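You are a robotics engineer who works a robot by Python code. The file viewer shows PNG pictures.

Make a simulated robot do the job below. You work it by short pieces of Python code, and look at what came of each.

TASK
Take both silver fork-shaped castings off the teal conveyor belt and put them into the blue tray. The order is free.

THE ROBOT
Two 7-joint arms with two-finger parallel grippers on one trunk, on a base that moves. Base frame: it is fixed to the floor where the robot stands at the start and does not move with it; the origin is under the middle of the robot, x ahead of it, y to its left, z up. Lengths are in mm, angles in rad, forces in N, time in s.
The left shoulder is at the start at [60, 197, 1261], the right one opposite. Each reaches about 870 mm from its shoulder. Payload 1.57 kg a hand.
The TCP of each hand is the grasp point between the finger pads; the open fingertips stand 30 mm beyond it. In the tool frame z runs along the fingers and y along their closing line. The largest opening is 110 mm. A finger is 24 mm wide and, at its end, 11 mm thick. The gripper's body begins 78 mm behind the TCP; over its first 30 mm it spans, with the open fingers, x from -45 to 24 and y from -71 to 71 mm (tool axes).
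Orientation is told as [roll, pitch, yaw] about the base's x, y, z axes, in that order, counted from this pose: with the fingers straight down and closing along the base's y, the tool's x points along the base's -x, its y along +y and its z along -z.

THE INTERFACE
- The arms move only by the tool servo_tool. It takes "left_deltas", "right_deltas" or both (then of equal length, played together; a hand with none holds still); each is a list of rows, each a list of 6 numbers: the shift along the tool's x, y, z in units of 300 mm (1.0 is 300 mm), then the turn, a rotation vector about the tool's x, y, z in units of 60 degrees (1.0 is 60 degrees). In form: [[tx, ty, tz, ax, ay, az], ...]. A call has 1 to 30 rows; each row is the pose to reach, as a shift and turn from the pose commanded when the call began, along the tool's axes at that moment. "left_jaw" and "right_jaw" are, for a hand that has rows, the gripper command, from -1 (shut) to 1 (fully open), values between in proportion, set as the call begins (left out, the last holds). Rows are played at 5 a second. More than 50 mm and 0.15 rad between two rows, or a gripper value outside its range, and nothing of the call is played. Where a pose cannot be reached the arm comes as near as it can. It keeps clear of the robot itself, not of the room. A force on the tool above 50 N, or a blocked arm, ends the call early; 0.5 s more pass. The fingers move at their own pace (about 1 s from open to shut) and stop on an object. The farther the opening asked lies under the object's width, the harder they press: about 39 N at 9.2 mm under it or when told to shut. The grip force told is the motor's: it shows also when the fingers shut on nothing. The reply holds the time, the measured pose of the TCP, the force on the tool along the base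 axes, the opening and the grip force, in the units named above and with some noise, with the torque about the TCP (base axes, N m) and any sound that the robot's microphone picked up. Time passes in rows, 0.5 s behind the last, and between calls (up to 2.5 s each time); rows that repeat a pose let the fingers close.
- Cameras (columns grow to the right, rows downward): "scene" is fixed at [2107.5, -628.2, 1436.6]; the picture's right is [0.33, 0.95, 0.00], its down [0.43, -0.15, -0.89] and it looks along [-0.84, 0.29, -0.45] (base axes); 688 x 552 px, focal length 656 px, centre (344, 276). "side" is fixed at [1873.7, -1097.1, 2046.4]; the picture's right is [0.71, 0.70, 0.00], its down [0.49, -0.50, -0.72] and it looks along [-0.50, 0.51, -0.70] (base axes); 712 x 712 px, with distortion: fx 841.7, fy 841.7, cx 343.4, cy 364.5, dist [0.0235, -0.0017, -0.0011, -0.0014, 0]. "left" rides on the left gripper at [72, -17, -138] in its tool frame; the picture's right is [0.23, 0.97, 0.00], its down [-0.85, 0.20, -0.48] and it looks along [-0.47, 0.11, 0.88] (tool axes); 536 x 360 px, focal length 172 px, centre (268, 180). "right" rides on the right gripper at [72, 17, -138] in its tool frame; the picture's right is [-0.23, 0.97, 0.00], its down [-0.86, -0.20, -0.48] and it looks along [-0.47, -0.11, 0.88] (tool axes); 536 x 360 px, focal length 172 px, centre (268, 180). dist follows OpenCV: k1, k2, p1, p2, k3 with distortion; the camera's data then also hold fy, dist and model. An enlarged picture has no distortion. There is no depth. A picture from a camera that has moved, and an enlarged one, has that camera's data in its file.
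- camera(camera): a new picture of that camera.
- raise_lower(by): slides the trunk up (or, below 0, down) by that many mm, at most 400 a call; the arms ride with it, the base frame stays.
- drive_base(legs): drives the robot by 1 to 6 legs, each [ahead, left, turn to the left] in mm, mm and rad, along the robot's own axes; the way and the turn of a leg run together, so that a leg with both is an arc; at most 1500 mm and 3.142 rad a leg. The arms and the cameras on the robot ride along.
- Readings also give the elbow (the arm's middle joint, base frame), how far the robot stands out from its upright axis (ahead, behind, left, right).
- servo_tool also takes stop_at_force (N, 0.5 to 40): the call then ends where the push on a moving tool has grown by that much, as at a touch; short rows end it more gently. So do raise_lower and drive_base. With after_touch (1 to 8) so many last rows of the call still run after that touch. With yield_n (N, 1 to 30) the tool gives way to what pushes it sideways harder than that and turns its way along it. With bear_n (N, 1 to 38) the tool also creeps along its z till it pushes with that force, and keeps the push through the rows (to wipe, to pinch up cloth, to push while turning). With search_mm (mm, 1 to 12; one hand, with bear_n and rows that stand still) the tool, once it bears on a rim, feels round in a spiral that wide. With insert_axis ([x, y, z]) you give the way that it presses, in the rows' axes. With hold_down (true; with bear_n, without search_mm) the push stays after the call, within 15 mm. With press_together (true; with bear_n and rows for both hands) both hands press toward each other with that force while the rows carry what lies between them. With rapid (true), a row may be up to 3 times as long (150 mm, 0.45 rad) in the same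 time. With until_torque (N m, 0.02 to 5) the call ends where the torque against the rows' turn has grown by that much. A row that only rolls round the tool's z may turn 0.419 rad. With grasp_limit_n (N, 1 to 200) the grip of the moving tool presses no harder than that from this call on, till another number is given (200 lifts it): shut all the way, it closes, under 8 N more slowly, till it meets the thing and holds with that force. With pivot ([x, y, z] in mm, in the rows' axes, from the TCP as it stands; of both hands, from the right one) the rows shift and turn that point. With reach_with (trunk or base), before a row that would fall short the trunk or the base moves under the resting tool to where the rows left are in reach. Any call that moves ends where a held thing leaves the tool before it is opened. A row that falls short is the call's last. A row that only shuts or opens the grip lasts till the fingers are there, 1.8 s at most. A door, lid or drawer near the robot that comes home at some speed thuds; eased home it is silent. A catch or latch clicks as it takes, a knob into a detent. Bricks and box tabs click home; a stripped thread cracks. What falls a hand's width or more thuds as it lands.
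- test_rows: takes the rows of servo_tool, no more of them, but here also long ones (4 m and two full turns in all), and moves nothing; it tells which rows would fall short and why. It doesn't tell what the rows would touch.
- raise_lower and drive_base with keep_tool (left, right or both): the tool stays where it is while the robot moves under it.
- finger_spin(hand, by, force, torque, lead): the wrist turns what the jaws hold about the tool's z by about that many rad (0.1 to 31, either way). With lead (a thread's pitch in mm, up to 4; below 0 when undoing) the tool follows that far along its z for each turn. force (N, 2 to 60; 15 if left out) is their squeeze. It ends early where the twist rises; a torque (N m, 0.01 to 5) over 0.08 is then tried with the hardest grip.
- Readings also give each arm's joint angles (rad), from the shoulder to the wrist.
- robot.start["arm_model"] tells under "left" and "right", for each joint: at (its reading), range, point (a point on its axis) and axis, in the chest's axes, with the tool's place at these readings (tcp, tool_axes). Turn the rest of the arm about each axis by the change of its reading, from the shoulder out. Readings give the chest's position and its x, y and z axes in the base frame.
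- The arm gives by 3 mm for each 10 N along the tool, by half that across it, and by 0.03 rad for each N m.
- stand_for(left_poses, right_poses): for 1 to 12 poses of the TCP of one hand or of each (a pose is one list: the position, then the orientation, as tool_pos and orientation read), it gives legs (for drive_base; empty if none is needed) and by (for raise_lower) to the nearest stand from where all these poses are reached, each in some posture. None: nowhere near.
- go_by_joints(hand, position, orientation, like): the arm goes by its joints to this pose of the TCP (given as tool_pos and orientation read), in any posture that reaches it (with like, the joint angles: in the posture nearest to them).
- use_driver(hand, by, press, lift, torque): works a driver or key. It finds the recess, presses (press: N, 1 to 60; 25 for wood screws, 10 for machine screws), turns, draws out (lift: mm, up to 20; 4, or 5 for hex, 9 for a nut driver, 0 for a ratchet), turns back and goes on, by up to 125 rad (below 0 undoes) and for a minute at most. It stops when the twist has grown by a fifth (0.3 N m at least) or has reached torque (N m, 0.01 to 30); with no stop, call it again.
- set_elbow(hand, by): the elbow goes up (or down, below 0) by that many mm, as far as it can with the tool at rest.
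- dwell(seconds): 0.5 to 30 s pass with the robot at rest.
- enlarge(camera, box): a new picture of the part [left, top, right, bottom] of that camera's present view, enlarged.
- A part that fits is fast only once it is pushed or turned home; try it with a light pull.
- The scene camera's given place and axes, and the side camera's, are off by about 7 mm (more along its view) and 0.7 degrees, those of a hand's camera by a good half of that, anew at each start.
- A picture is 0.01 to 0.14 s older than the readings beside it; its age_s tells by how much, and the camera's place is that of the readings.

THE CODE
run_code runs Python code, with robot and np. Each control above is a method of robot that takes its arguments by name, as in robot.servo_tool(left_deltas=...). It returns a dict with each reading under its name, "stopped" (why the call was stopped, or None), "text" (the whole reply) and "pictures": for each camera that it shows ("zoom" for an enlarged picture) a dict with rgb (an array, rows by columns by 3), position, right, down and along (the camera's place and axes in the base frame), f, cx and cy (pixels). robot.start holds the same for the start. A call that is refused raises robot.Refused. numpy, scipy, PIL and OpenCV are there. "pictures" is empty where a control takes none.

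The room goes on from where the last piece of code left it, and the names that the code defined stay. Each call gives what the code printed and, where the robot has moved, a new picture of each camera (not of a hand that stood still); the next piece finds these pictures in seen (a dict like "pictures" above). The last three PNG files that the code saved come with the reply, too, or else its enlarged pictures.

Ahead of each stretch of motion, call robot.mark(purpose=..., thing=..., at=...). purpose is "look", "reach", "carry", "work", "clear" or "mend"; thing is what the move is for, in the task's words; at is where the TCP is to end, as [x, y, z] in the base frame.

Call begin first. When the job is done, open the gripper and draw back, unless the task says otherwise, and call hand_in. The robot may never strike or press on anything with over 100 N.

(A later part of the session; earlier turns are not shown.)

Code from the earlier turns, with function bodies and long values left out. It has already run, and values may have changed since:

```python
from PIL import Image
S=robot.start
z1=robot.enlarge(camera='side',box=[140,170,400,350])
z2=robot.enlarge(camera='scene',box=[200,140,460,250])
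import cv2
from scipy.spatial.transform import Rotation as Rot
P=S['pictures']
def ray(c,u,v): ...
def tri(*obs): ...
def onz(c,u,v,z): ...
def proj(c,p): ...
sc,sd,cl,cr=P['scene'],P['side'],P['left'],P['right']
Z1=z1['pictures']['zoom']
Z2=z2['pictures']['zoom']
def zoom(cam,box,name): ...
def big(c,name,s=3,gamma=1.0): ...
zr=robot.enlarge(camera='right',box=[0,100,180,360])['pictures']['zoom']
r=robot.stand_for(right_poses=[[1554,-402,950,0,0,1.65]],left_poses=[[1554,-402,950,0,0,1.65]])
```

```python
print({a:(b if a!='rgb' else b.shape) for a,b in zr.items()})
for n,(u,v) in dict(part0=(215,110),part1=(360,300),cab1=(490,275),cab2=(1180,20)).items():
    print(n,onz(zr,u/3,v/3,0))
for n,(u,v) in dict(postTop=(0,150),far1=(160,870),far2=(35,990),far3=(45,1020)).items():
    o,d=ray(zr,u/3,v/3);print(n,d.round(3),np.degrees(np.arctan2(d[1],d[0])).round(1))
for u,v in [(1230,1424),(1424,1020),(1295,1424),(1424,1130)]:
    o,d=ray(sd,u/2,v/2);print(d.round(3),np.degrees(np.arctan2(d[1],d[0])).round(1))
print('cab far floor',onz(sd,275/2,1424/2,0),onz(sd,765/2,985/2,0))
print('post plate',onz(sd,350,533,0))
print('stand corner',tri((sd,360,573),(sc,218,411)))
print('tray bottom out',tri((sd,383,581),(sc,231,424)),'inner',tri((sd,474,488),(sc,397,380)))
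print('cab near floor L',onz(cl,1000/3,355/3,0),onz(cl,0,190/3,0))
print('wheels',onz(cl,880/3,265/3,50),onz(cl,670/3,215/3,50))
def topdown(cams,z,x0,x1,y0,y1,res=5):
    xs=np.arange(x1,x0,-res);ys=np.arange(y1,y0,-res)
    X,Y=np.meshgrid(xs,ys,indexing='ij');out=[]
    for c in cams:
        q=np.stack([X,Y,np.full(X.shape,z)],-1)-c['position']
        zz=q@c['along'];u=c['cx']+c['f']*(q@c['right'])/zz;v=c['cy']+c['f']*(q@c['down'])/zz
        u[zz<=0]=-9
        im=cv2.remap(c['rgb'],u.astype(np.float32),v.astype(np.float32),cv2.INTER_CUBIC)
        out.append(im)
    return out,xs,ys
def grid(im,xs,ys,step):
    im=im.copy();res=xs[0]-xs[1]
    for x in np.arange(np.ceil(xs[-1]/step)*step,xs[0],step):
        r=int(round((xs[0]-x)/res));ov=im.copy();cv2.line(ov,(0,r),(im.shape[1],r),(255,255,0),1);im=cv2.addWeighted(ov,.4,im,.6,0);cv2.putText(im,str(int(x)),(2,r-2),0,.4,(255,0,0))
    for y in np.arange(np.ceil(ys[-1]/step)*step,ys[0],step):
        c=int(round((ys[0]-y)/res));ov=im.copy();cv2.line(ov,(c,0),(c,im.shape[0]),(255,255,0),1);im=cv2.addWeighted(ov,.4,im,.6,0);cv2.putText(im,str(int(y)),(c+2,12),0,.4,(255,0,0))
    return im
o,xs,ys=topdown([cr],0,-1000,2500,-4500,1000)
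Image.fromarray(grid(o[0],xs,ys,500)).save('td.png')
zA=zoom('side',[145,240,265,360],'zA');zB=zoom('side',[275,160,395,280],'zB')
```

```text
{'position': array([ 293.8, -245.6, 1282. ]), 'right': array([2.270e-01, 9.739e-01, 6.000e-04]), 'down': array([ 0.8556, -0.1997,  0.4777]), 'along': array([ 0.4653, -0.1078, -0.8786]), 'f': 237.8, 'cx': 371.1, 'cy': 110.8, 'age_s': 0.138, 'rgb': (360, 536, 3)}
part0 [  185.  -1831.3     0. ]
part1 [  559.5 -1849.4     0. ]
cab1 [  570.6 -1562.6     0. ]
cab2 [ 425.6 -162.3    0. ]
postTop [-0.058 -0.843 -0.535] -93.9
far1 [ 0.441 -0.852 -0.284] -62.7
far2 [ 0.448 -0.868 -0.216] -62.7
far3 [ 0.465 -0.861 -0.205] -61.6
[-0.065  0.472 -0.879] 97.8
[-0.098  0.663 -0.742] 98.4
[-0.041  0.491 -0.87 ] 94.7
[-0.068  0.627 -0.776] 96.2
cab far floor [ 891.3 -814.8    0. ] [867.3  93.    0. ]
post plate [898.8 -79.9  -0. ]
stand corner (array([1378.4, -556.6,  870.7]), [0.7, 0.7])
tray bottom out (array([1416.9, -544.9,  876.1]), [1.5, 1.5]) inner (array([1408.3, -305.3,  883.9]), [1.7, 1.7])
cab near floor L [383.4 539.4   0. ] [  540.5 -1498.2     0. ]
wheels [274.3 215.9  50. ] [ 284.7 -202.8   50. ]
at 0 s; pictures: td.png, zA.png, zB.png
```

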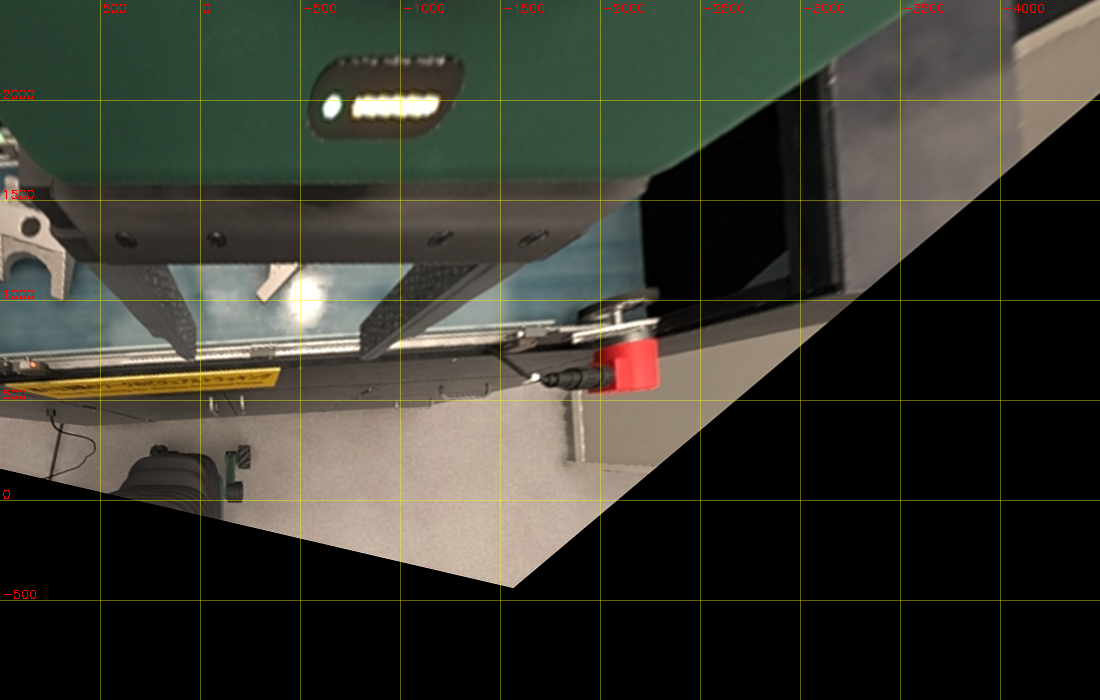

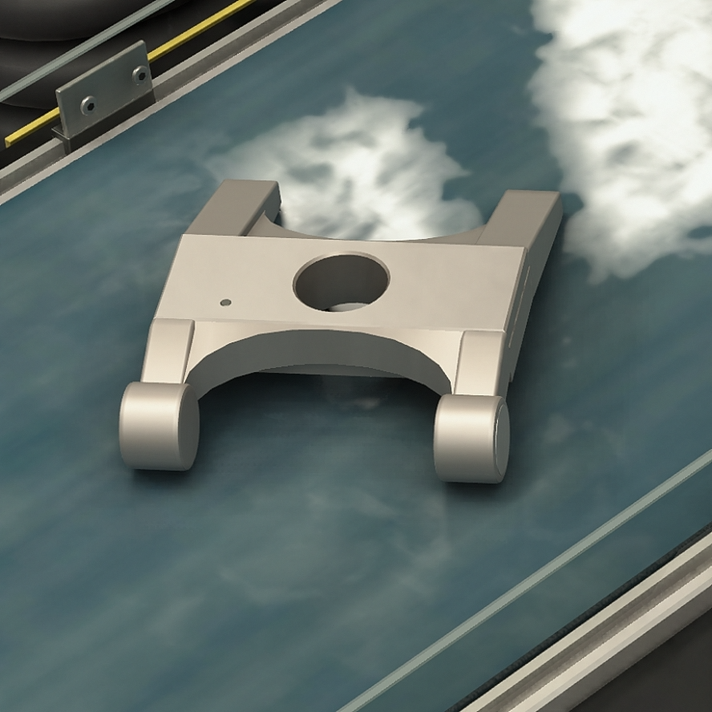

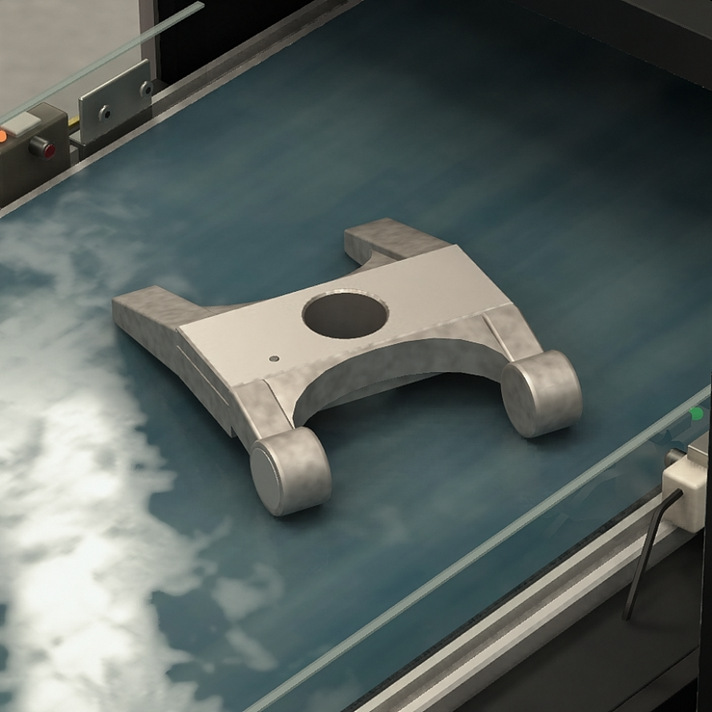

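```python
sA=zoom('scene',[213,158,323,246],'sA')
lA=robot.enlarge(camera='left',box=[35,155,135,222])['pictures']['zoom'];big(lA,'lA',2)
rB=robot.enlarge(camera='right',box=[372,148,472,215])['pictures']['zoom'];big(rB,'rB',2)
```

```text
at 0 s; pictures: sA.png, lA.png, rB.png
```

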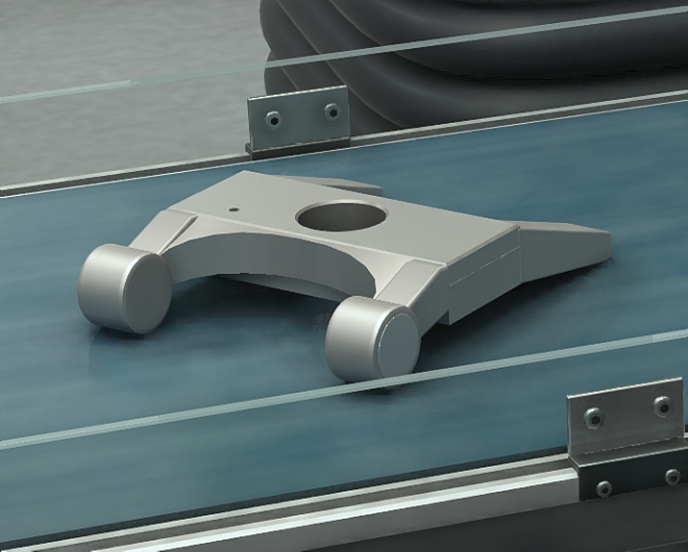

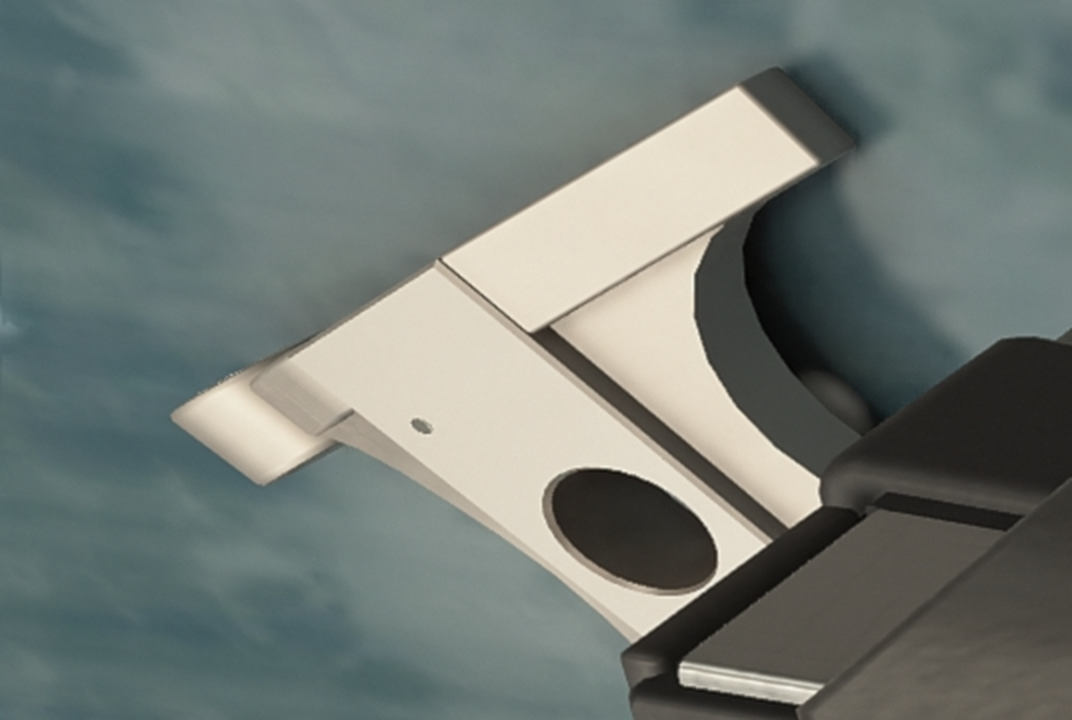

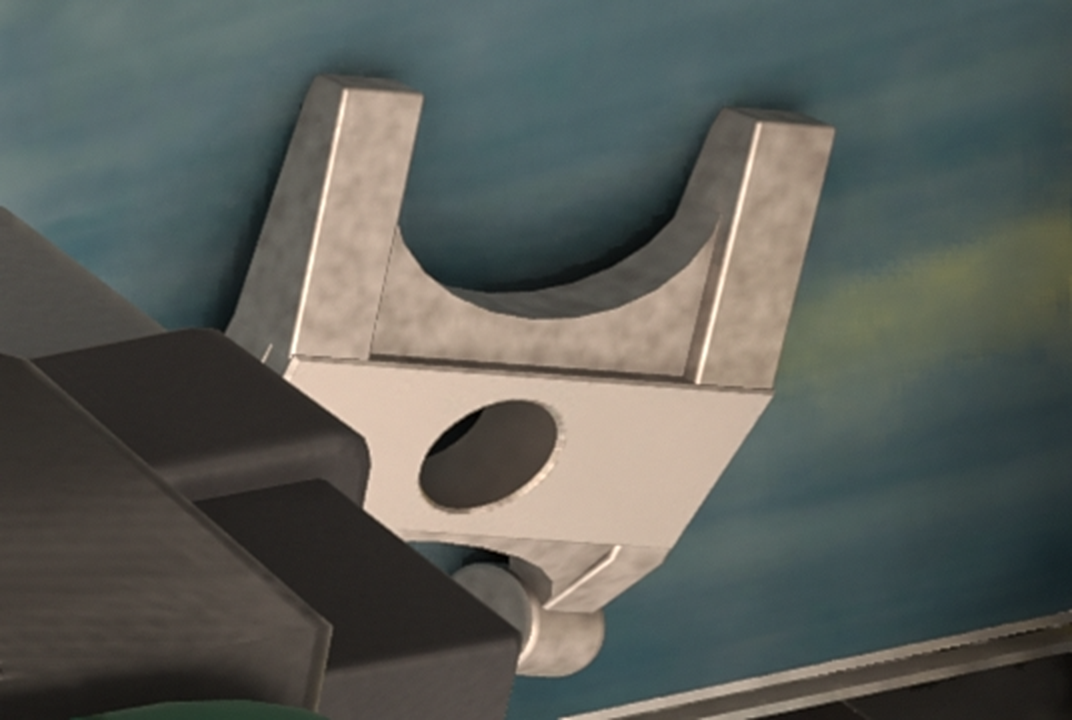

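```python
print('A hole',tri((zA,341,282),(sA,341,215),(lA,630/2,531/2)))
print('A pin',tri((zA,225.5,302.5),(sA,234,209.5),(lA,422/2,426/2)))
print('A c1',tri((zA,182,234),(sA,244,170),(lA,438/2,261/2)))
print('B hole',tri((zB,345.5,313.5),(rB,491/2,456/2),(Z2,581,219)))
print('B c1',tri((zB,178,326),(rB,296/2,358/2)))
print('B c2',tri((zB,456,244),(rB,773/2,393/2)))
fs=zoom('side',[55,0,295,240],'fs');fc=zoom('scene',[205,0,405,160],'fc')
```

```text
A hole (array([ 640.2, -297.5,  891.5]), [11.5, 20.8, 11.6])
A pin (array([ 620.3, -335. ,  891.4]), [11.2, 20.7, 11.8])
A c1 (array([ 575.4, -321. ,  890.7]), [11.5, 21.5, 12.2])
B hole (array([635. ,  98.9, 893.4]), [19.2, 11.3, 17.0])
B c1 (array([597.7,  59. , 876.3]), [7.4, 7.4])
B c2 (array([637.7, 182. , 875.3]), [8.0, 8.0])
at 0 s; pictures: fs.png, fc.png
```

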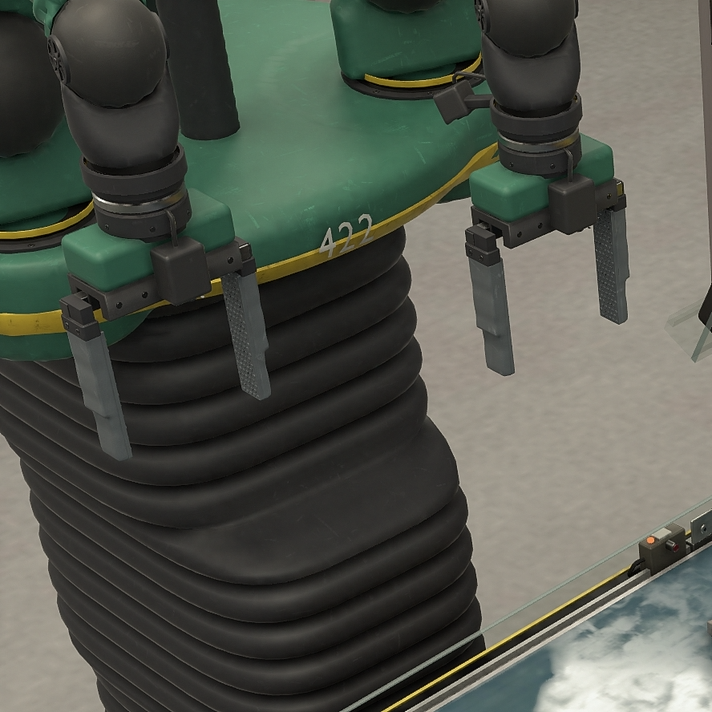

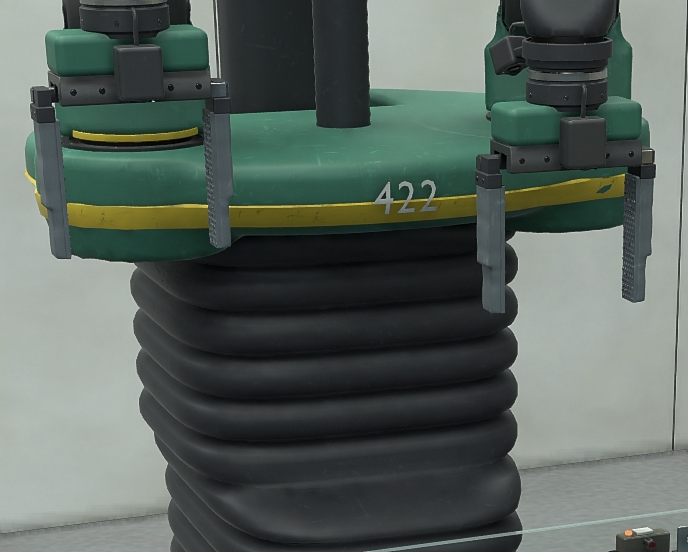

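```python
lF=robot.enlarge(camera='left',box=[185,110,355,224])['pictures']['zoom'];big(lF,'lF',2,.8)
rF=robot.enlarge(camera='right',box=[185,110,355,224])['pictures']['zoom'];big(rF,'rF',2,.8)
rG=robot.enlarge(camera='right',box=[410,60,535,144])['pictures']['zoom'];big(rG,'rG',2,.8)
for h,c in (('left',lF),('right',rF)):
    t=np.array(S[h+'_tool_pos'])
    for sy in (-1,1):
        print(h,sy,[ (2*proj(c,t+[dx,sy*dy,-30])).round() for dx,dy in ((-12,66),(-12,55),(12,55))])
```

```text
left -1 [array([126., 188.]), array([197., 204.]), array([185., 340.])]
left 1 [array([912., 362.]), array([851., 348.]), array([802., 468.])]
right -1 [array([131., 375.]), array([192., 361.]), array([241., 481.])]
right 1 [array([919., 201.]), array([849., 216.]), array([861., 352.])]
at 0 s; pictures: lF.png, rF.png, rG.png
```

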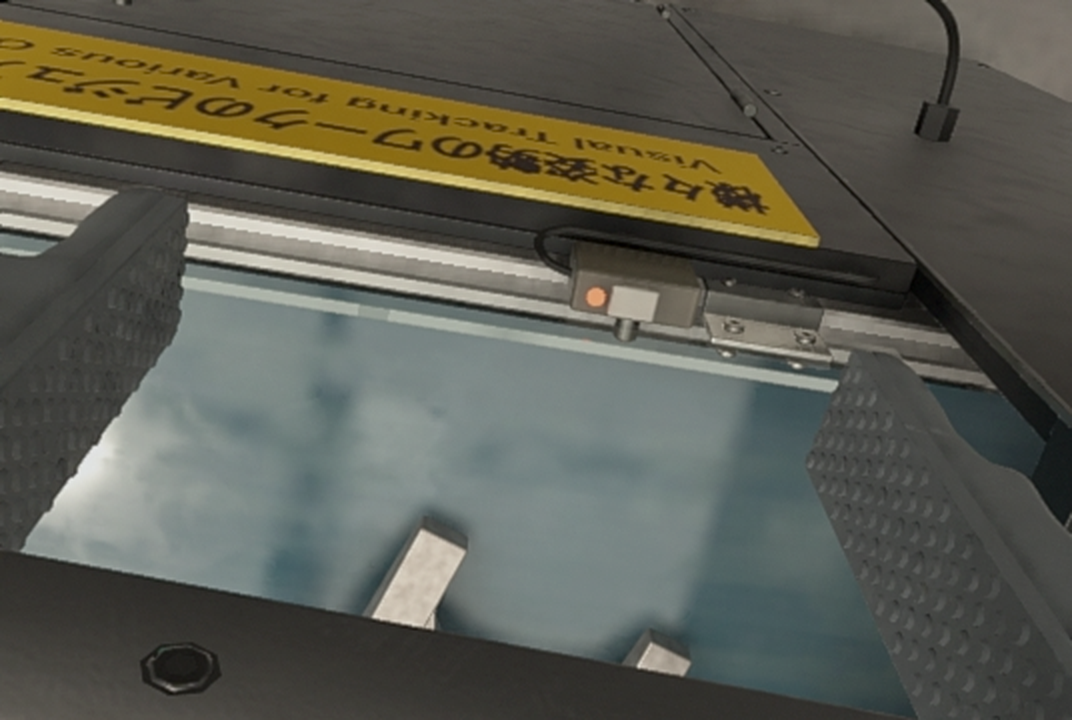

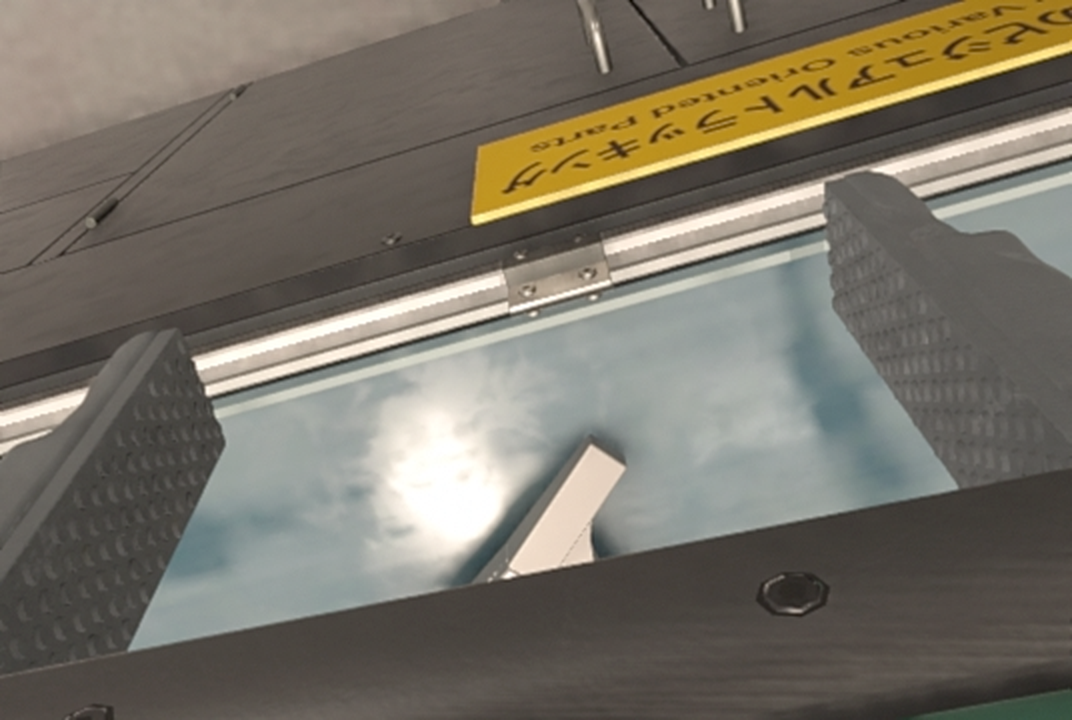

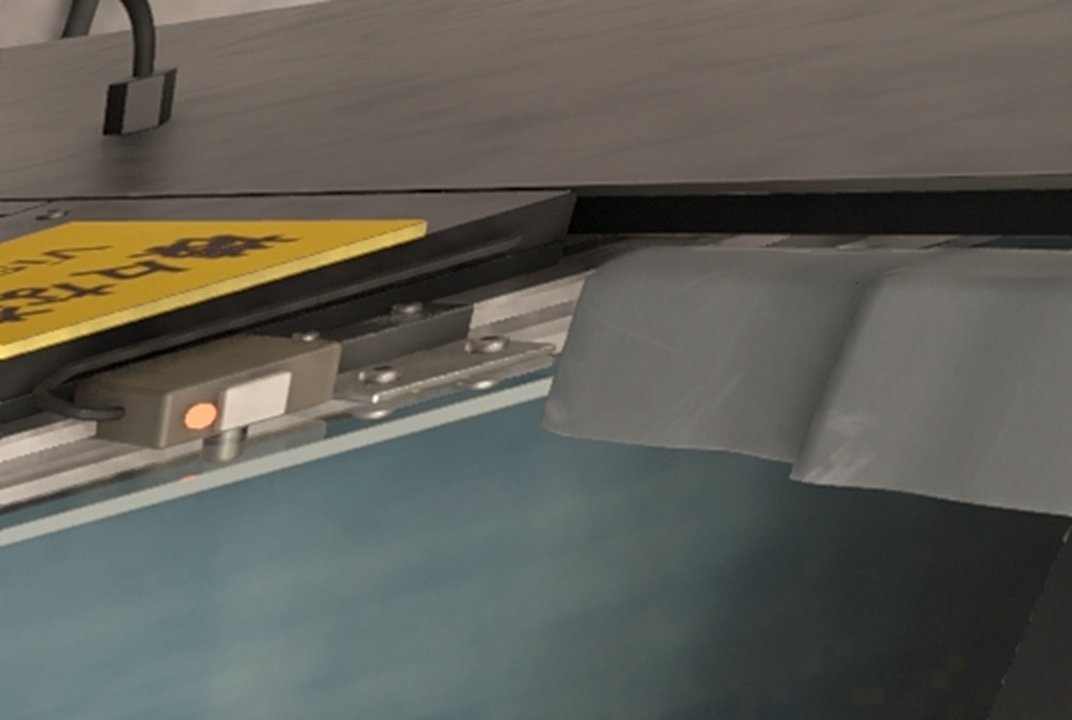

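```python
from scipy.optimize import least_squares
CAMS=['scene','side','left','right']
def corr(c,p):
    M=np.array([c['right'],c['down'],c['along']]).T
    M2=M@Rot.from_rotvec(p[3:]).as_matrix()
    d=dict(c);d['position']=np.array(c['position'])+M@p[:3];d['right'],d['down'],d['along']=M2.T;return d
L0=np.array(S['left_tool_pos']);R0=np.array(S['right_tool_pos'])
known=[('side',fs,127,458.5,R0+[12,-60.5,-30]),('side',fs,266.5,397.5,R0+[12,60.5,-30]),('side',fs,510,374,L0+[12,-60.5,-30]),('side',fs,623,322,L0+[12,60.5,-30]),
('scene',fc,63.5,258.5,R0+[12,-60.5,-30]),('scene',fc,224,247.5,R0+[12,60.5,-30]),('scene',fc,498,312.5,L0+[12,-60.5,-30]),('scene',fc,638,301.5,L0+[12,60.5,-30]),
('left',lF,188/2,197/2,L0+[-12,-55,-30]),('left',lF,178/2,334/2,L0+[12,-55,-30]),('left',lF,853/2,349/2,L0+[-12,55,-30]),('left',lF,805/2,466/2,L0+[12,55,-30]),
('right',rF,179/2,327/2,R0+[-12,-55,-30]),('right',rF,226/2,444/2,R0+[12,-55,-30]),('right',rF,823/2,182/2,R0+[-12,55,-30]),('right',rF,834/2,312/2,R0+[12,55,-30]),
('right',rG,543/2,432/2,L0+[12,-66,-30])]
pts={
'Ahole':[('side',zA,341,282),('scene',sA,341,215),('left',lA,315,265.5)],
'Apin':[('side',zA,225.5,302.5),('scene',sA,234,209.5),('left',lA,211,213)],
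'Ac1':[('side',zA,182,234),('scene',sA,244,170),('left',lA,219,130.5)],
'Ac2':[('side',zA,524,247),('scene',sA,518,224)],
'Ac3':[('side',zA,504,331),('scene',sA,446,264)],
'Ac4':[('side',zA,154,318),('scene',sA,164,209)],
'Atip1o':[('side',zA,222,180),('left',lA,739/2,86/2),('right',rF,590/2,444/2)],
'Atip1i':[('side',zA,279,182),('left',lA,819/2,164/2),('right',rF,626/2,467/2)],
'Atip2o':[('side',zA,561,192),('scene',sA,610,232)],
'Alow':[('side',zA,512,381),('scene',sA,449,326)],
'Bhole':[('side',zB,345.5,313.5),('right',rB,491/2,456/2),('scene',Z2,581,219)],
'Bc1':[('side',zB,178,326),('right',rB,296/2,358/2)],
'Bc2':[('side',zB,456,244),('right',rB,773/2,393/2)],
'Btip1o':[('side',zB,111,298),('right',rB,343/2,89/2),('left',lF,421/2,529/2)],
'Btip1i':[('side',zB,156,285),('right',rB,423/2,95/2),('left',lF,467/2,549/2)],
'Btip2i':[('side',zB,344,230),('right',rB,757/2,122/2),('left',lF,650/2,642/2)],
'Btip2o':[('side',zB,388,217),('right',rB,835/2,128/2),('left',lF,691/2,662/2)],
'led':[('side',fs,651,540),('scene',fc,633,533),('left',lF,596/2,297/2),('right',rG,201/2,415/2)],
'scr1':[('side',zA,90,106),('scene',sA,274,121),('right',rF,533/2,314/2)],
'scr2':[('side',zA,142,76),('scene',sA,333,112),('right',rF,594/2,297/2)],
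't1':[('side',sd,481,412),('scene',sc,405,268)],
't2':[('side',sd,384,517),('scene',sc,216,312.5)],
't3':[('side',sd,580,646),('scene',sc,322.5,486.5)],
't4':[('side',sd,666,511),('scene',sc,569,397.5)],
'tin':[('side',sd,474,488),('scene',sc,397,380)],
'tbot':[('side',sd,383,581),('scene',sc,231,424)],
'stand':[('side',sd,360,573),('scene',sc,218,411)],
'hc1':[('side',sd,478,195),('scene',sc,549,160)],
'glass':[('side',Z1,462,84),('scene',Z2,597,145)],
'hfar':[('side',Z1,375,518),('scene',Z2,299,353)],
}
def BA(pts,known):
    names=list(pts)
    x0=np.concatenate([np.zeros(24)]+[tri(*[(c,u,v) for _,c,u,v in pts[n]])[0] for n in names])
    sig=np.array([[5,5,9,.008,.008,.008]]*2+[[2.5,2.5,4,.005,.005,.005]]*2)
    def res(x):
        cp=dict(zip(CAMS,x[:24].reshape(4,6)));r=list((x[:24]/sig.ravel()))
        for k,c,u,v,p in known:
            cc=corr(c,cp[k]);d=np.linalg.norm(p-cc['position']);r+=list((proj(cc,p)-[u,v])/np.hypot(1,1.0*c['f']/d))
        for i,n in enumerate(names):
            p=x[24+3*i:27+3*i]
            for k,c,u,v in pts[n]:
                cc=corr(c,cp[k]);d=np.linalg.norm(p-cc['position']);r+=list((proj(cc,p)-[u,v])/np.hypot(.8,.4*c['f']/d))
        return np.array(r)
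    s=least_squares(res,x0,loss='soft_l1',x_scale=np.concatenate([sig.ravel(),np.ones(len(x0)-24)*5]))
    print('rms',np.sqrt((s.fun**2).mean()),'max',abs(s.fun).max())
    return dict(zip(CAMS,s.x[:24].reshape(4,6))),dict(zip(names,s.x[24:].reshape(-1,3)))
np.set_printoptions(suppress=True,precision=3,linewidth=150)
CP,X=BA(pts,known)
for k in CP:print(k,CP[k])
for n in X:print(n,X[n].round(1))
```

```text
rms 0.5756339190032497 max 4.280441826538418
scene [ 5.955  3.443 12.434 -0.009  0.011  0.01 ]
side [-1.486 -1.711 11.244  0.001 -0.001  0.002]
left [ 0.85   0.353  1.041 -0.001 -0.001 -0.004]
right [ 0.321  6.106 -4.137 -0.002  0.015  0.002]
Ahole [ 640.7 -287.3  884.9]
Apin [ 620.3 -324.4  885. ]
Ac1 [ 575.6 -310.2  884.1]
Ac2 [ 672.5 -226.4  884.3]
Ac3 [ 705.4 -263.6  884.9]
Ac4 [ 609.3 -348.8  885. ]
Atip1o [ 534.3 -262.7  860.4]
Atip1i [ 550.  -249.2  860.6]
Atip2o [ 633.3 -178.   861.4]
Alow [ 705.6 -263.3  860.6]
Bhole [642.1 113.3 885.2]
Bc1 [599.5  59.2 884.9]
Bc2 [638.6 181.4 885.2]
Btip1o [538.6  77.7 861.3]
Btip1i [544.7  97.7 861.1]
Btip2i [571.9 181.9 861.3]
Btip2o [578.3 201.9 861.3]
led [425.5 118.5 871.6]
scr1 [ 465.1 -273.7  865.1]
scr2 [ 463.6 -247.7  865.2]
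t1 [1367.2 -265.9 1020.8]
t2 [1394.7 -531.7 1019.7]
t3 [1710.2 -499.3 1017.5]
t4 [1682.8 -231.4 1019. ]
tin [1386.6 -280.1  848.3]
tbot [1397.3 -528.5  846.3]
stand [1357.7 -540.   840.7]
hc1 [935.8 282.2 988.8]
glass [430.2 234.8 888.8]
hfar [ 815.2 -228.8  863.1]
at 0 s; pictures: none, as the robot has not moved
```

```python
C=lambda k,c:corr(c,CP[k])
aA=np.radians(-48.8);aB=np.radians(-17.7)
def fr(a): return np.array([[np.cos(a),np.sin(a),0],[-np.sin(a),np.cos(a),0],[0,0,1]])
hA=X['Ahole']*[1,1,0];hB=X['Bhole']*[1,1,0]
locA=lambda p:(fr(aA)@(np.array(p)-hA)).round(1);locB=lambda p:(fr(aB)@(np.array(p)-hB)).round(1)
for n in X:
    if n[0]=='A':print(n,locA(X[n]))
    if n[0]=='B':print(n,locB(X[n]))
def onplane(c,u,v,p0,n):
    o,d=ray(c,u,v);return o+d*((p0-o)@n)/(d@n)
czA,csA,clA,czB,crB=C('side',zA),C('scene',sA),C('left',lA),C('side',zB),C('right',rB)
print('boss face centre',locA(tri((csA,398,345),(czA,503,447))[0]))
print('boss face rim',[locA(onplane(csA,u,v,hA+fr(aA)[1]*67,fr(aA)[1])) for u,v in [(398,345),(405,314),(419,340),(378,352),(392,377)]])
print('tip bottom',locA(onplane(csA,611,259,hA+fr(aA)[1]*65,fr(aA)[1])))
def draw(c,name,h,a,s):
    im=cv2.resize(c['rgb'],None,fx=s,fy=s,interpolation=cv2.INTER_CUBIC)
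    for z,col in((885,(255,0,0)),(875,(0,255,0)),(865,(0,0,255))):
        for l in (-50,-45,-40,-35,-30,20,25,30,35):
            p=h+fr(a).T@[l,0,z];u,v=proj(c,p)*s;cv2.circle(im,(int(u),int(v)),2,col,-1)
            if l%10==0:cv2.putText(im,str(l),(int(u)+4,int(v)),0,.4,col)
    Image.fromarray(im).save(name+'.png')
draw(csA,'d1',hA,aA,2);draw(clA,'d2',hA,aA,2);draw(crB,'d3',hB,aB,2)
```

```text
Ahole [  0.    0.  884.9]
Apin [ 14.4 -39.7 885. ]
Ac1 [-25.7 -64.  884.1]
Ac2 [-24.9  64.1 884.3]
Ac3 [ 24.8  64.3 884.9]
Ac4 [ 25.5 -64.1 885. ]
Atip1o [-88.7 -63.9 860.4]
Atip1i [-88.5 -43.1 860.6]
Atip2o [-87.1  66.5 861.4]
Alow [ 24.6  64.7 860.6]
Bhole [  0.    0.  885.2]
Bc1 [-24.2 -64.4 884.9]
Bc2 [-24.   63.9 885.2]
Btip1o [-87.8 -65.3 861.3]
Btip1i [-88.  -44.4 861.1]
Btip2i [-87.7  44.  861.3]
Btip2o [-87.7  65.  861.3]
boss face centre [ 67.1  69.5 867.6]
boss face rim [array([ 61.9,  67. , 866.3]), array([ 56.4,  67. , 876.5]), array([ 48.4,  67. , 863.5]), array([ 74.7,  67. , 868.1]), array([ 66.8,  67. , 855.5])]
tip bottom [-89.5  65.  848.9]
at 0 s; pictures: d1.png, d2.png, d3.png
```

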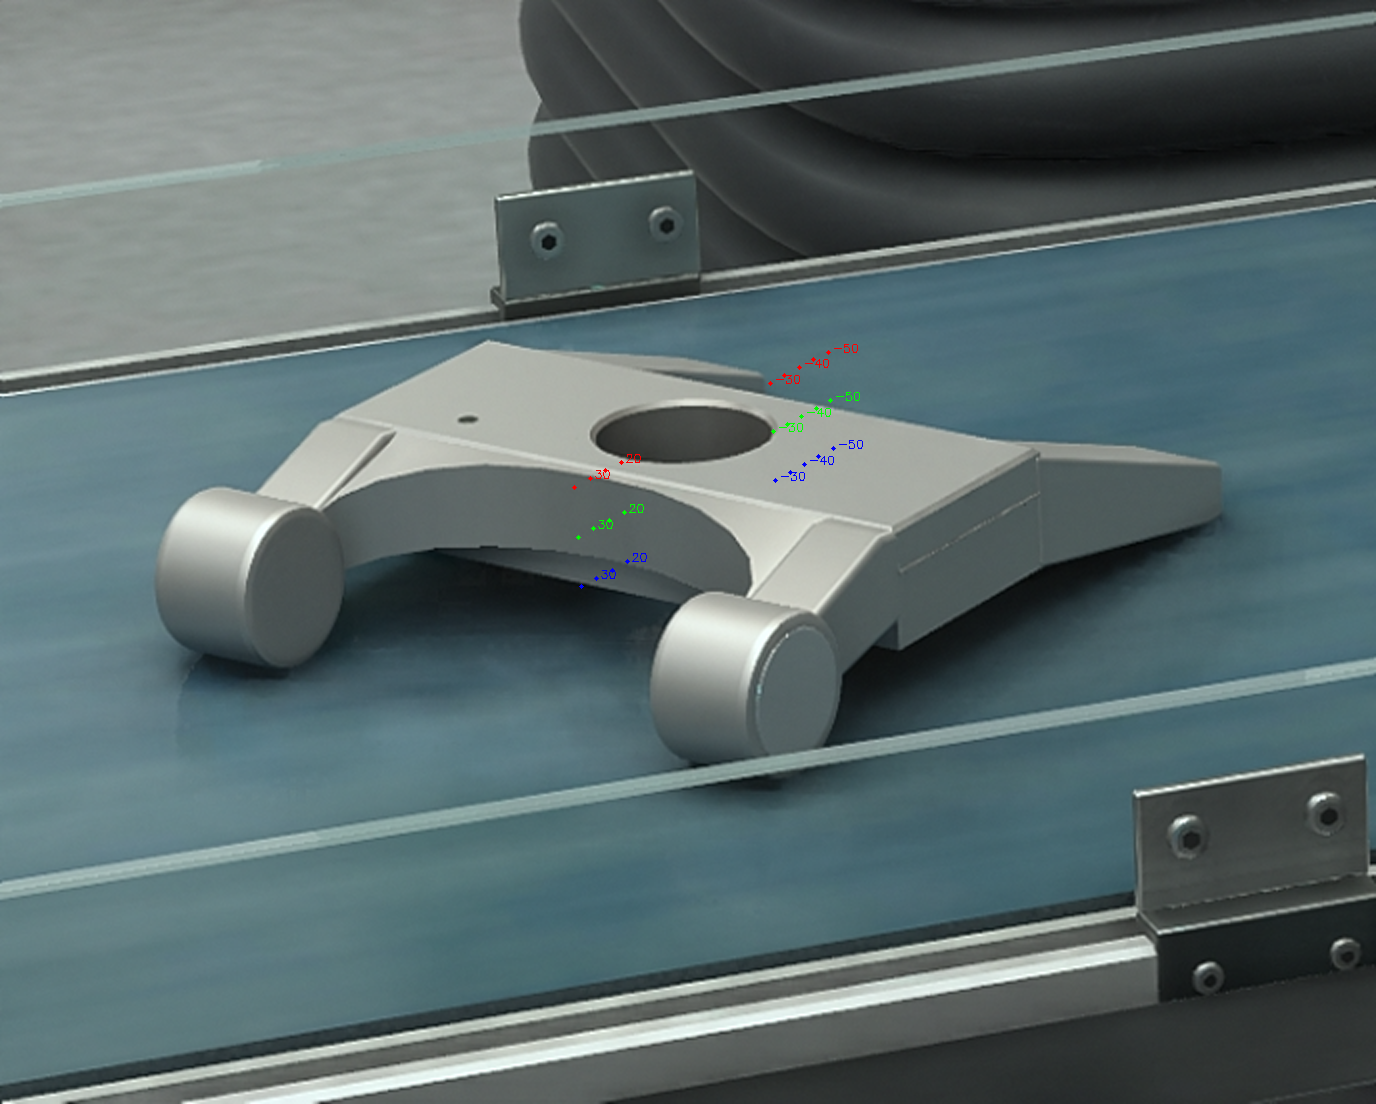

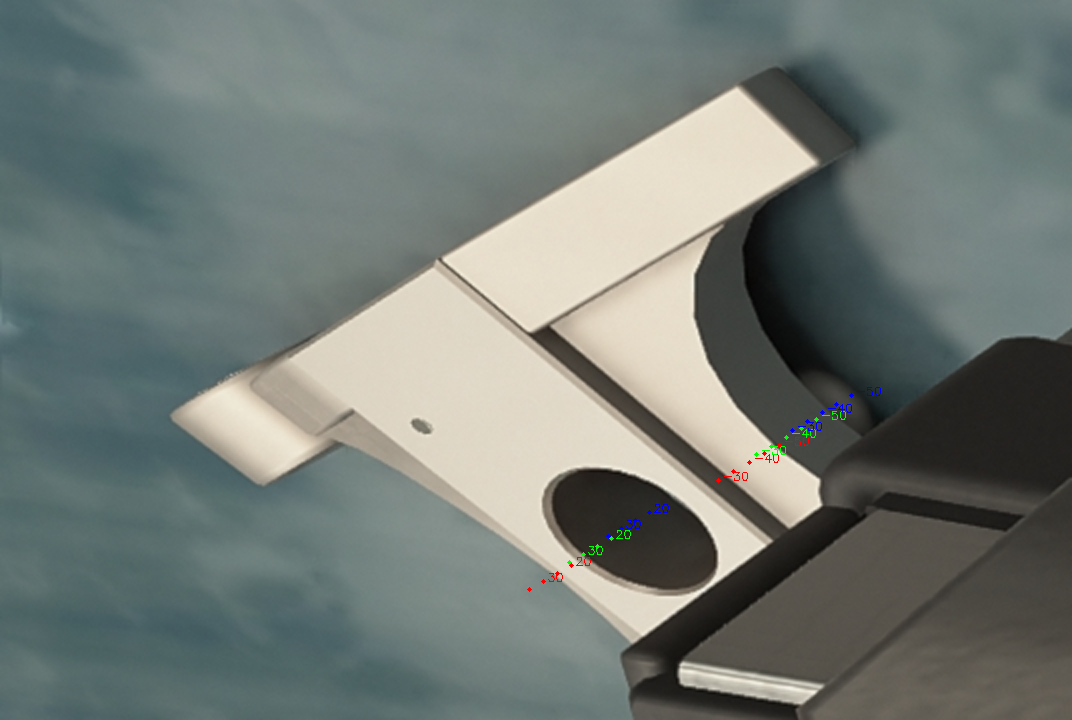

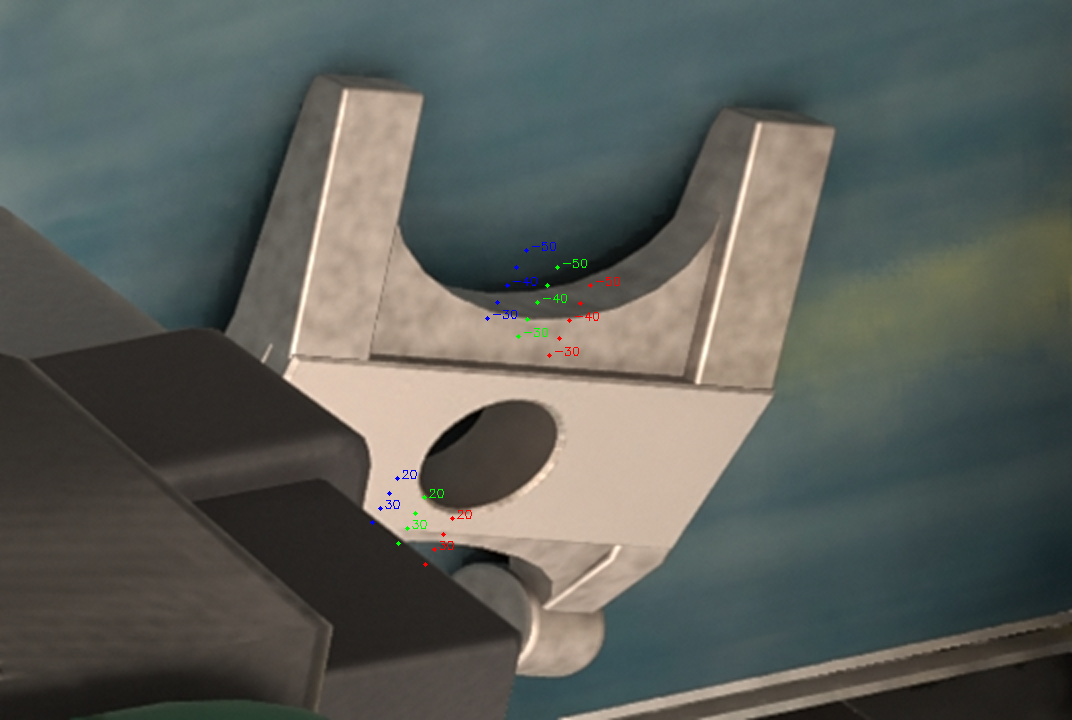

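```python
D0=np.diag([-1.,1,-1])
def Rm(rpy): return Rot.from_euler('xyz',rpy).as_matrix()@D0
last=S
def pose(h,r=None):
    r=r or last;return np.array(r[h+'_tool_pos'],float),np.array(r[h+'_orientation'],float)
def rows(h,path,start=None):
    p0,o0=start or pose(h);R0_=Rm(o0)
    return [list(R0_.T@(np.array(p)-p0)/300)+list(Rot.from_matrix(R0_.T@Rm(o)).as_rotvec()/np.radians(60)) for p,o in path]
def ease(n):
    t=np.arange(1,n+1)/n;return 0.35*t+0.65*(3*t*t-2*t**3)
def bez(ctrl,s):
    c=[np.array(x,float) for x in ctrl]
    while len(c)>1:c=[a*(1-s)+b*s for a,b in zip(c,c[1:])]
    return c[0]
def curve(pc,oc,n):
    ss=np.linspace(0,1,200);pp=np.array([bez(pc,s) for s in ss]);L=np.r_[0,np.cumsum(np.linalg.norm(np.diff(pp,axis=0),axis=1))]
    return [(bez(pc,np.interp(e*L[-1],L,ss) if L[-1]>1e-6 else e),bez(oc,e)) for e in ease(n)]
def steps(rw):
    a=np.vstack([np.zeros(6),rw]);R=Rot.from_rotvec(a[:,3:]*np.radians(60))
    return round(np.linalg.norm(np.diff(a[:,:3],axis=0),axis=1).max()*300,1),round((R[:-1].inv()*R[1:]).magnitude().max(),3)
gA=hA+fr(aA)[0]*-5;gB=hB+fr(aB)[0]*-5
yA=aA+np.pi/2;yB=aB+np.pi/2
print(gA,gB,yA,yB)
pl,ol=pose('left');pr,orr=pose('right')
n=13
RL=rows('left',curve([pl,gB+[-20,0,1070],gB+[0,0,950]],[ol,[0,0,yB]],n))
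RR=rows('right',curve([pr,gA+[-20,0,1100],gA+[0,0,950]],[orr,[0,0,yA]],n))
print(steps(RL),steps(RR))
print(robot.test_rows(left_deltas=RL+rows('left',[(gB+[0,0,884],[0,0,yB])]),right_deltas=RR+rows('right',[(gA+[0,0,884],[0,0,yA])]))['text'])
tz=zoom('side',[375,400,675,700],'tz');tc=zoom('scene',[205,255,580,552],'tc')
```

```text
[ 637.41  -283.576    0.   ] [637.343 114.784   0.   ] 0.7190756518216638 1.2618730491919004
(np.float64(32.7), np.float64(0.129)) (np.float64(36.5), np.float64(0.073))
every row is in reach
at 0 s; pictures: scene, side, tz.png, tc.png
```

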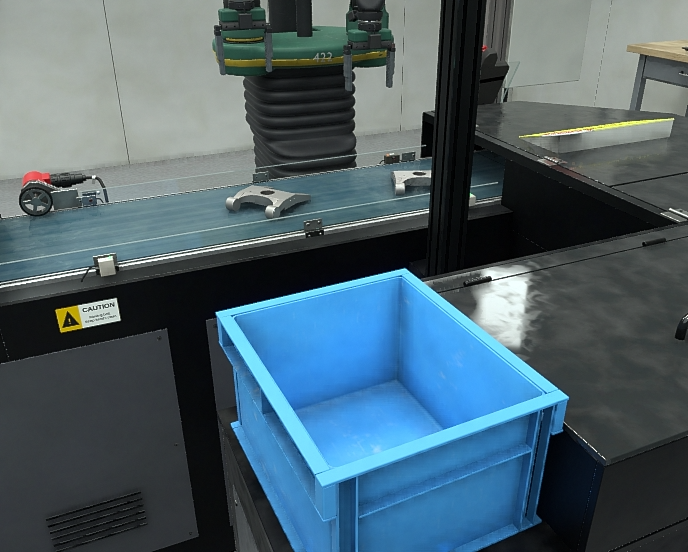

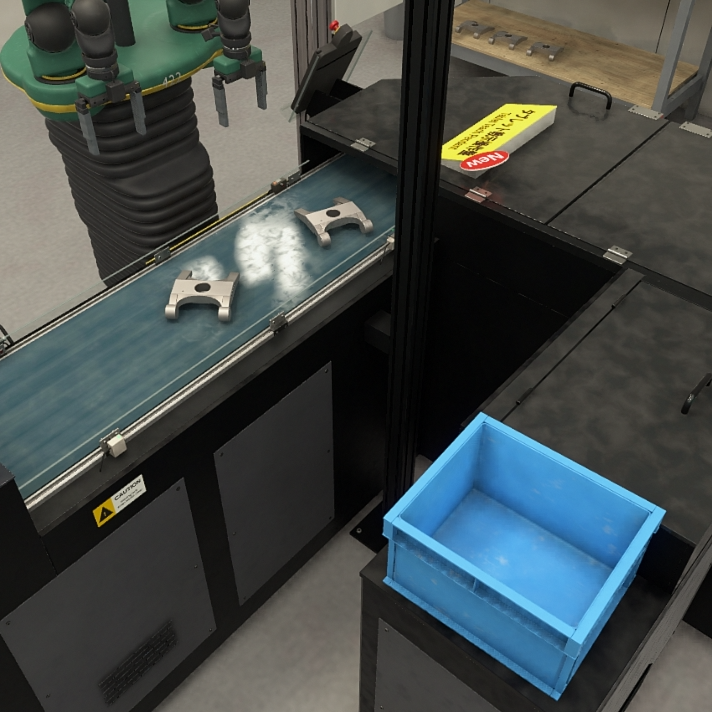

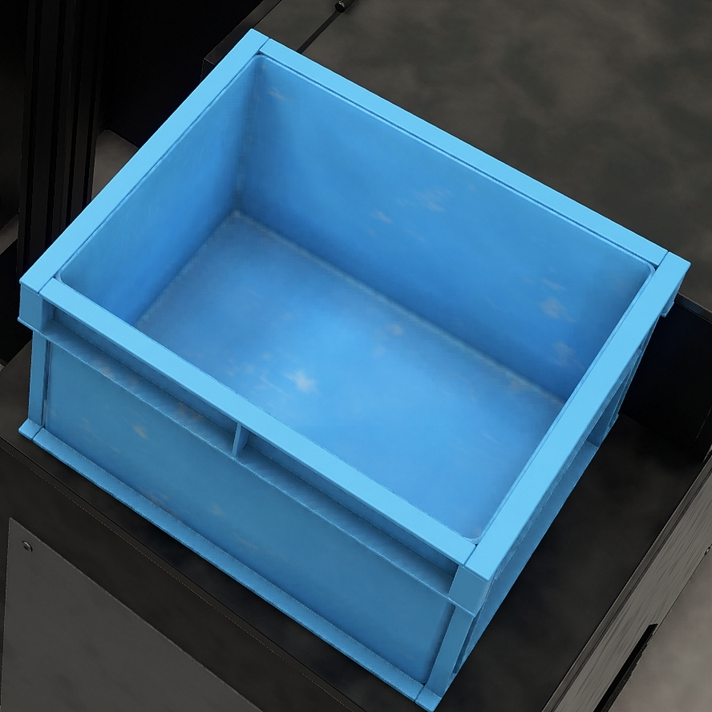

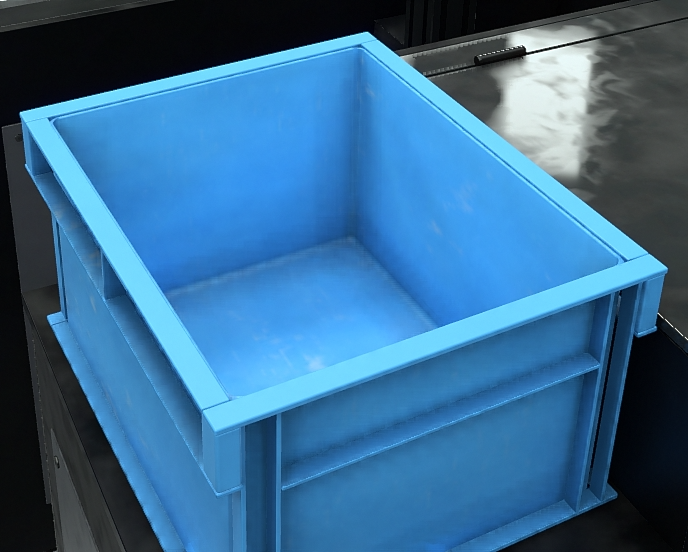

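```python
pts.update({'t1':[('side',tz,252.5,28.5),('scene',tc,368,32)],'t2':[('side',tz,19.5,280),('scene',tc,19.5,111.5)],'t3':[('side',tz,489,580),('scene',tc,216,431)],'t4':[('side',tz,690.5,263),('scene',tc,667,268)],
'i1':[('side',tz,258.5,51.5),('scene',tc,361,44)],'i2':[('side',tz,52.5,277),('scene',tc,48.5,117.5)],'i3':[('side',tz,477,544),('scene',tc,230,401)],'i4':[('side',tz,658,266.5),('scene',tc,626,261.5)],
'spot':[('side',tz,303,383),('scene',tc,315,363)],'tin':[('side',tz,236,210),('scene',tc,353,236)],'tbot':[('side',tz,18.5,430),('scene',tc,47,316)]})
CP,X=BA(pts,known)
for k in CP:print(k,CP[k])
for n in ['Ahole','Bhole','t1','t2','t3','t4','i1','i2','i3','i4','spot','tin','tbot','stand']:print(n,X[n].round(1))
print([np.linalg.norm(X[a]-X[b]).round(1) for a,b in [('i1','i2'),('i2','i3'),('i3','i4'),('i4','i1')]])
tcen=(X['i1']+X['i2']+X['i3']+X['i4'])/4;d=X['i4']-X['i1']+X['i3']-X['i2'];aT=np.arctan2(d[1],d[0]);print(tcen,aT)
locT=lambda p:(fr(aT)@(np.array(p)-tcen*[1,1,0])).round(1)
ctz=C('side',tz);ctc=C('scene',tc)
print('inner rim',[locT(onz(ctz,u,v,tcen[2])) for u,v in [(450,155),(150,170)]],[locT(onz(ctc,u,v,tcen[2])) for u,v in [(200,85),(500,164)]])
print('floor edge',[locT(onz(ctz,u,v,X['spot'][2])) for u,v in [(236,210),(563,402),(135,325)]])
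```

```text
rms 0.5652827102964852 max 4.175488220553424
scene [ 6.238  3.161 12.343 -0.009  0.011  0.01 ]
side [-1.613 -1.5   11.469  0.001 -0.001  0.002]
left [ 0.86   0.355  1.016 -0.001 -0.001 -0.004]
right [ 0.311  6.11  -4.135 -0.002  0.015  0.002]
Ahole [ 640.7 -287.3  884.9]
Bhole [642.1 113.3 885.3]
t1 [1366.6 -264.6 1019.5]
t2 [1394.2 -532.5 1019.9]
t3 [1710.6 -498.6 1018.8]
t4 [1682.6 -231.7 1019.5]
i1 [1382.4 -277.8 1019. ]
i2 [1406.6 -515.7 1018.5]
i3 [1694.3 -486.  1018.7]
i4 [1669.5 -248.4 1019.1]
spot [1512.3 -364.7  848.6]
tin [1387.2 -280.   848.8]
tbot [1397.  -528.9  847.3]
stand [1357.5 -539.9  840.6]
[np.float64(239.0), np.float64(289.3), np.float64(238.9), np.float64(288.6)]
[1538.214 -381.963 1018.843] 0.10250839618664637
inner rim [array([   1.3,  119.4, 1018.8]), array([-144.6,  -12.7, 1018.8])] [array([-140.5,  -11.5, 1018.8]), array([  33.7,  115.6, 1018.8])]
floor edge [array([-140. ,  116.9,  848.6]), array([122.5, 116.9, 848.6]), array([-141.2,  -13.6,  848.6])]
at 0 s; pictures: none, as the robot has not moved
```

```python
robot.mark(purpose='reach',thing='both silver fork-shaped castings',at=list(gA+[0,0,884]))
last=robot.servo_tool(left_deltas=RL,right_deltas=RR,left_jaw=0.72,right_jaw=0.72)
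print(last['text'])
hl=robot.enlarge(camera='left',box=[168,90,368,224])['pictures']['zoom'];hr=robot.enlarge(camera='right',box=[168,90,368,224])['pictures']['zoom']
def over(c,name,h,a,s=2,z0=0):
    im=cv2.resize(c['rgb'],None,fx=s,fy=s,interpolation=cv2.INTER_CUBIC)
    for q in [(0,0,885),(25,64,885),(-25,64,885),(25,-64,885),(-25,-64,885),(-88,65,861),(-88,44,861),(-88,-65,861),(-88,-44,861),(14.4,-39.7,885)]:
        u,v=proj(c,h+fr(a).T@q+[0,0,z0])*s;cv2.circle(im,(int(u),int(v)),3,(255,0,0),-1)
    Image.fromarray(im).save(name+'.png')
over(C('left',hl),'hl',hB,aB);over(C('right',hr),'hr',hA,aA)
zs=zoom('side',[130,100,400,370],'zs')
```

```text
time_s: 3.8
left_tool_pos: [636.7, 115.1, 950.9]
left_orientation: [-0.004, -0.002, 1.266]
left_wrist_force: [0.3, -0.2, -0.2]
left_wrist_torque: [0.0, 0.01, -0.01]
left_gripper_width: 95.0
left_grip_force: 0.0
left_joint angles: [-0.244, 1.206, -0.22, 0.974, 0.248, 0.977, 1.292]
left_elbow: [354.3, 130.7, 1340.2]
right_tool_pos: [635.2, -283.6, 952.1]
right_orientation: [0.001, 0.002, 0.723]
right_wrist_force: [-0.8, -0.3, 0.2]
right_wrist_torque: [0.02, -0.04, -0.04]
right_gripper_width: 94.9
right_grip_force: 0.1
right_joint angles: [0.206, 1.196, 0.122, 0.977, -0.141, 0.974, -0.803]
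right_elbow: [356.9, -252.5, 1340.8]
left joints allow a turn about the tool's z of: [4.712, -1.92]
right joints allow a turn about the tool's z of: [4.189, -2.443]
trunk travel left (down, up): [-756.0, 234.0]
robot x, y, heading: [1.5, -4.3, -0.002]
stands out: [701.0, 289.0, 278.0, 341.0]
chest position: [2.5, -0.4, 1260.1]
chest axes: [[1.0, 0.0, -0.0032], [0.0, 1.0, 0.0007], [0.0032, -0.0007, 1.0]]
at 4 s; pictures: scene, right, left, side, hl.png, hr.png, zs.png
```

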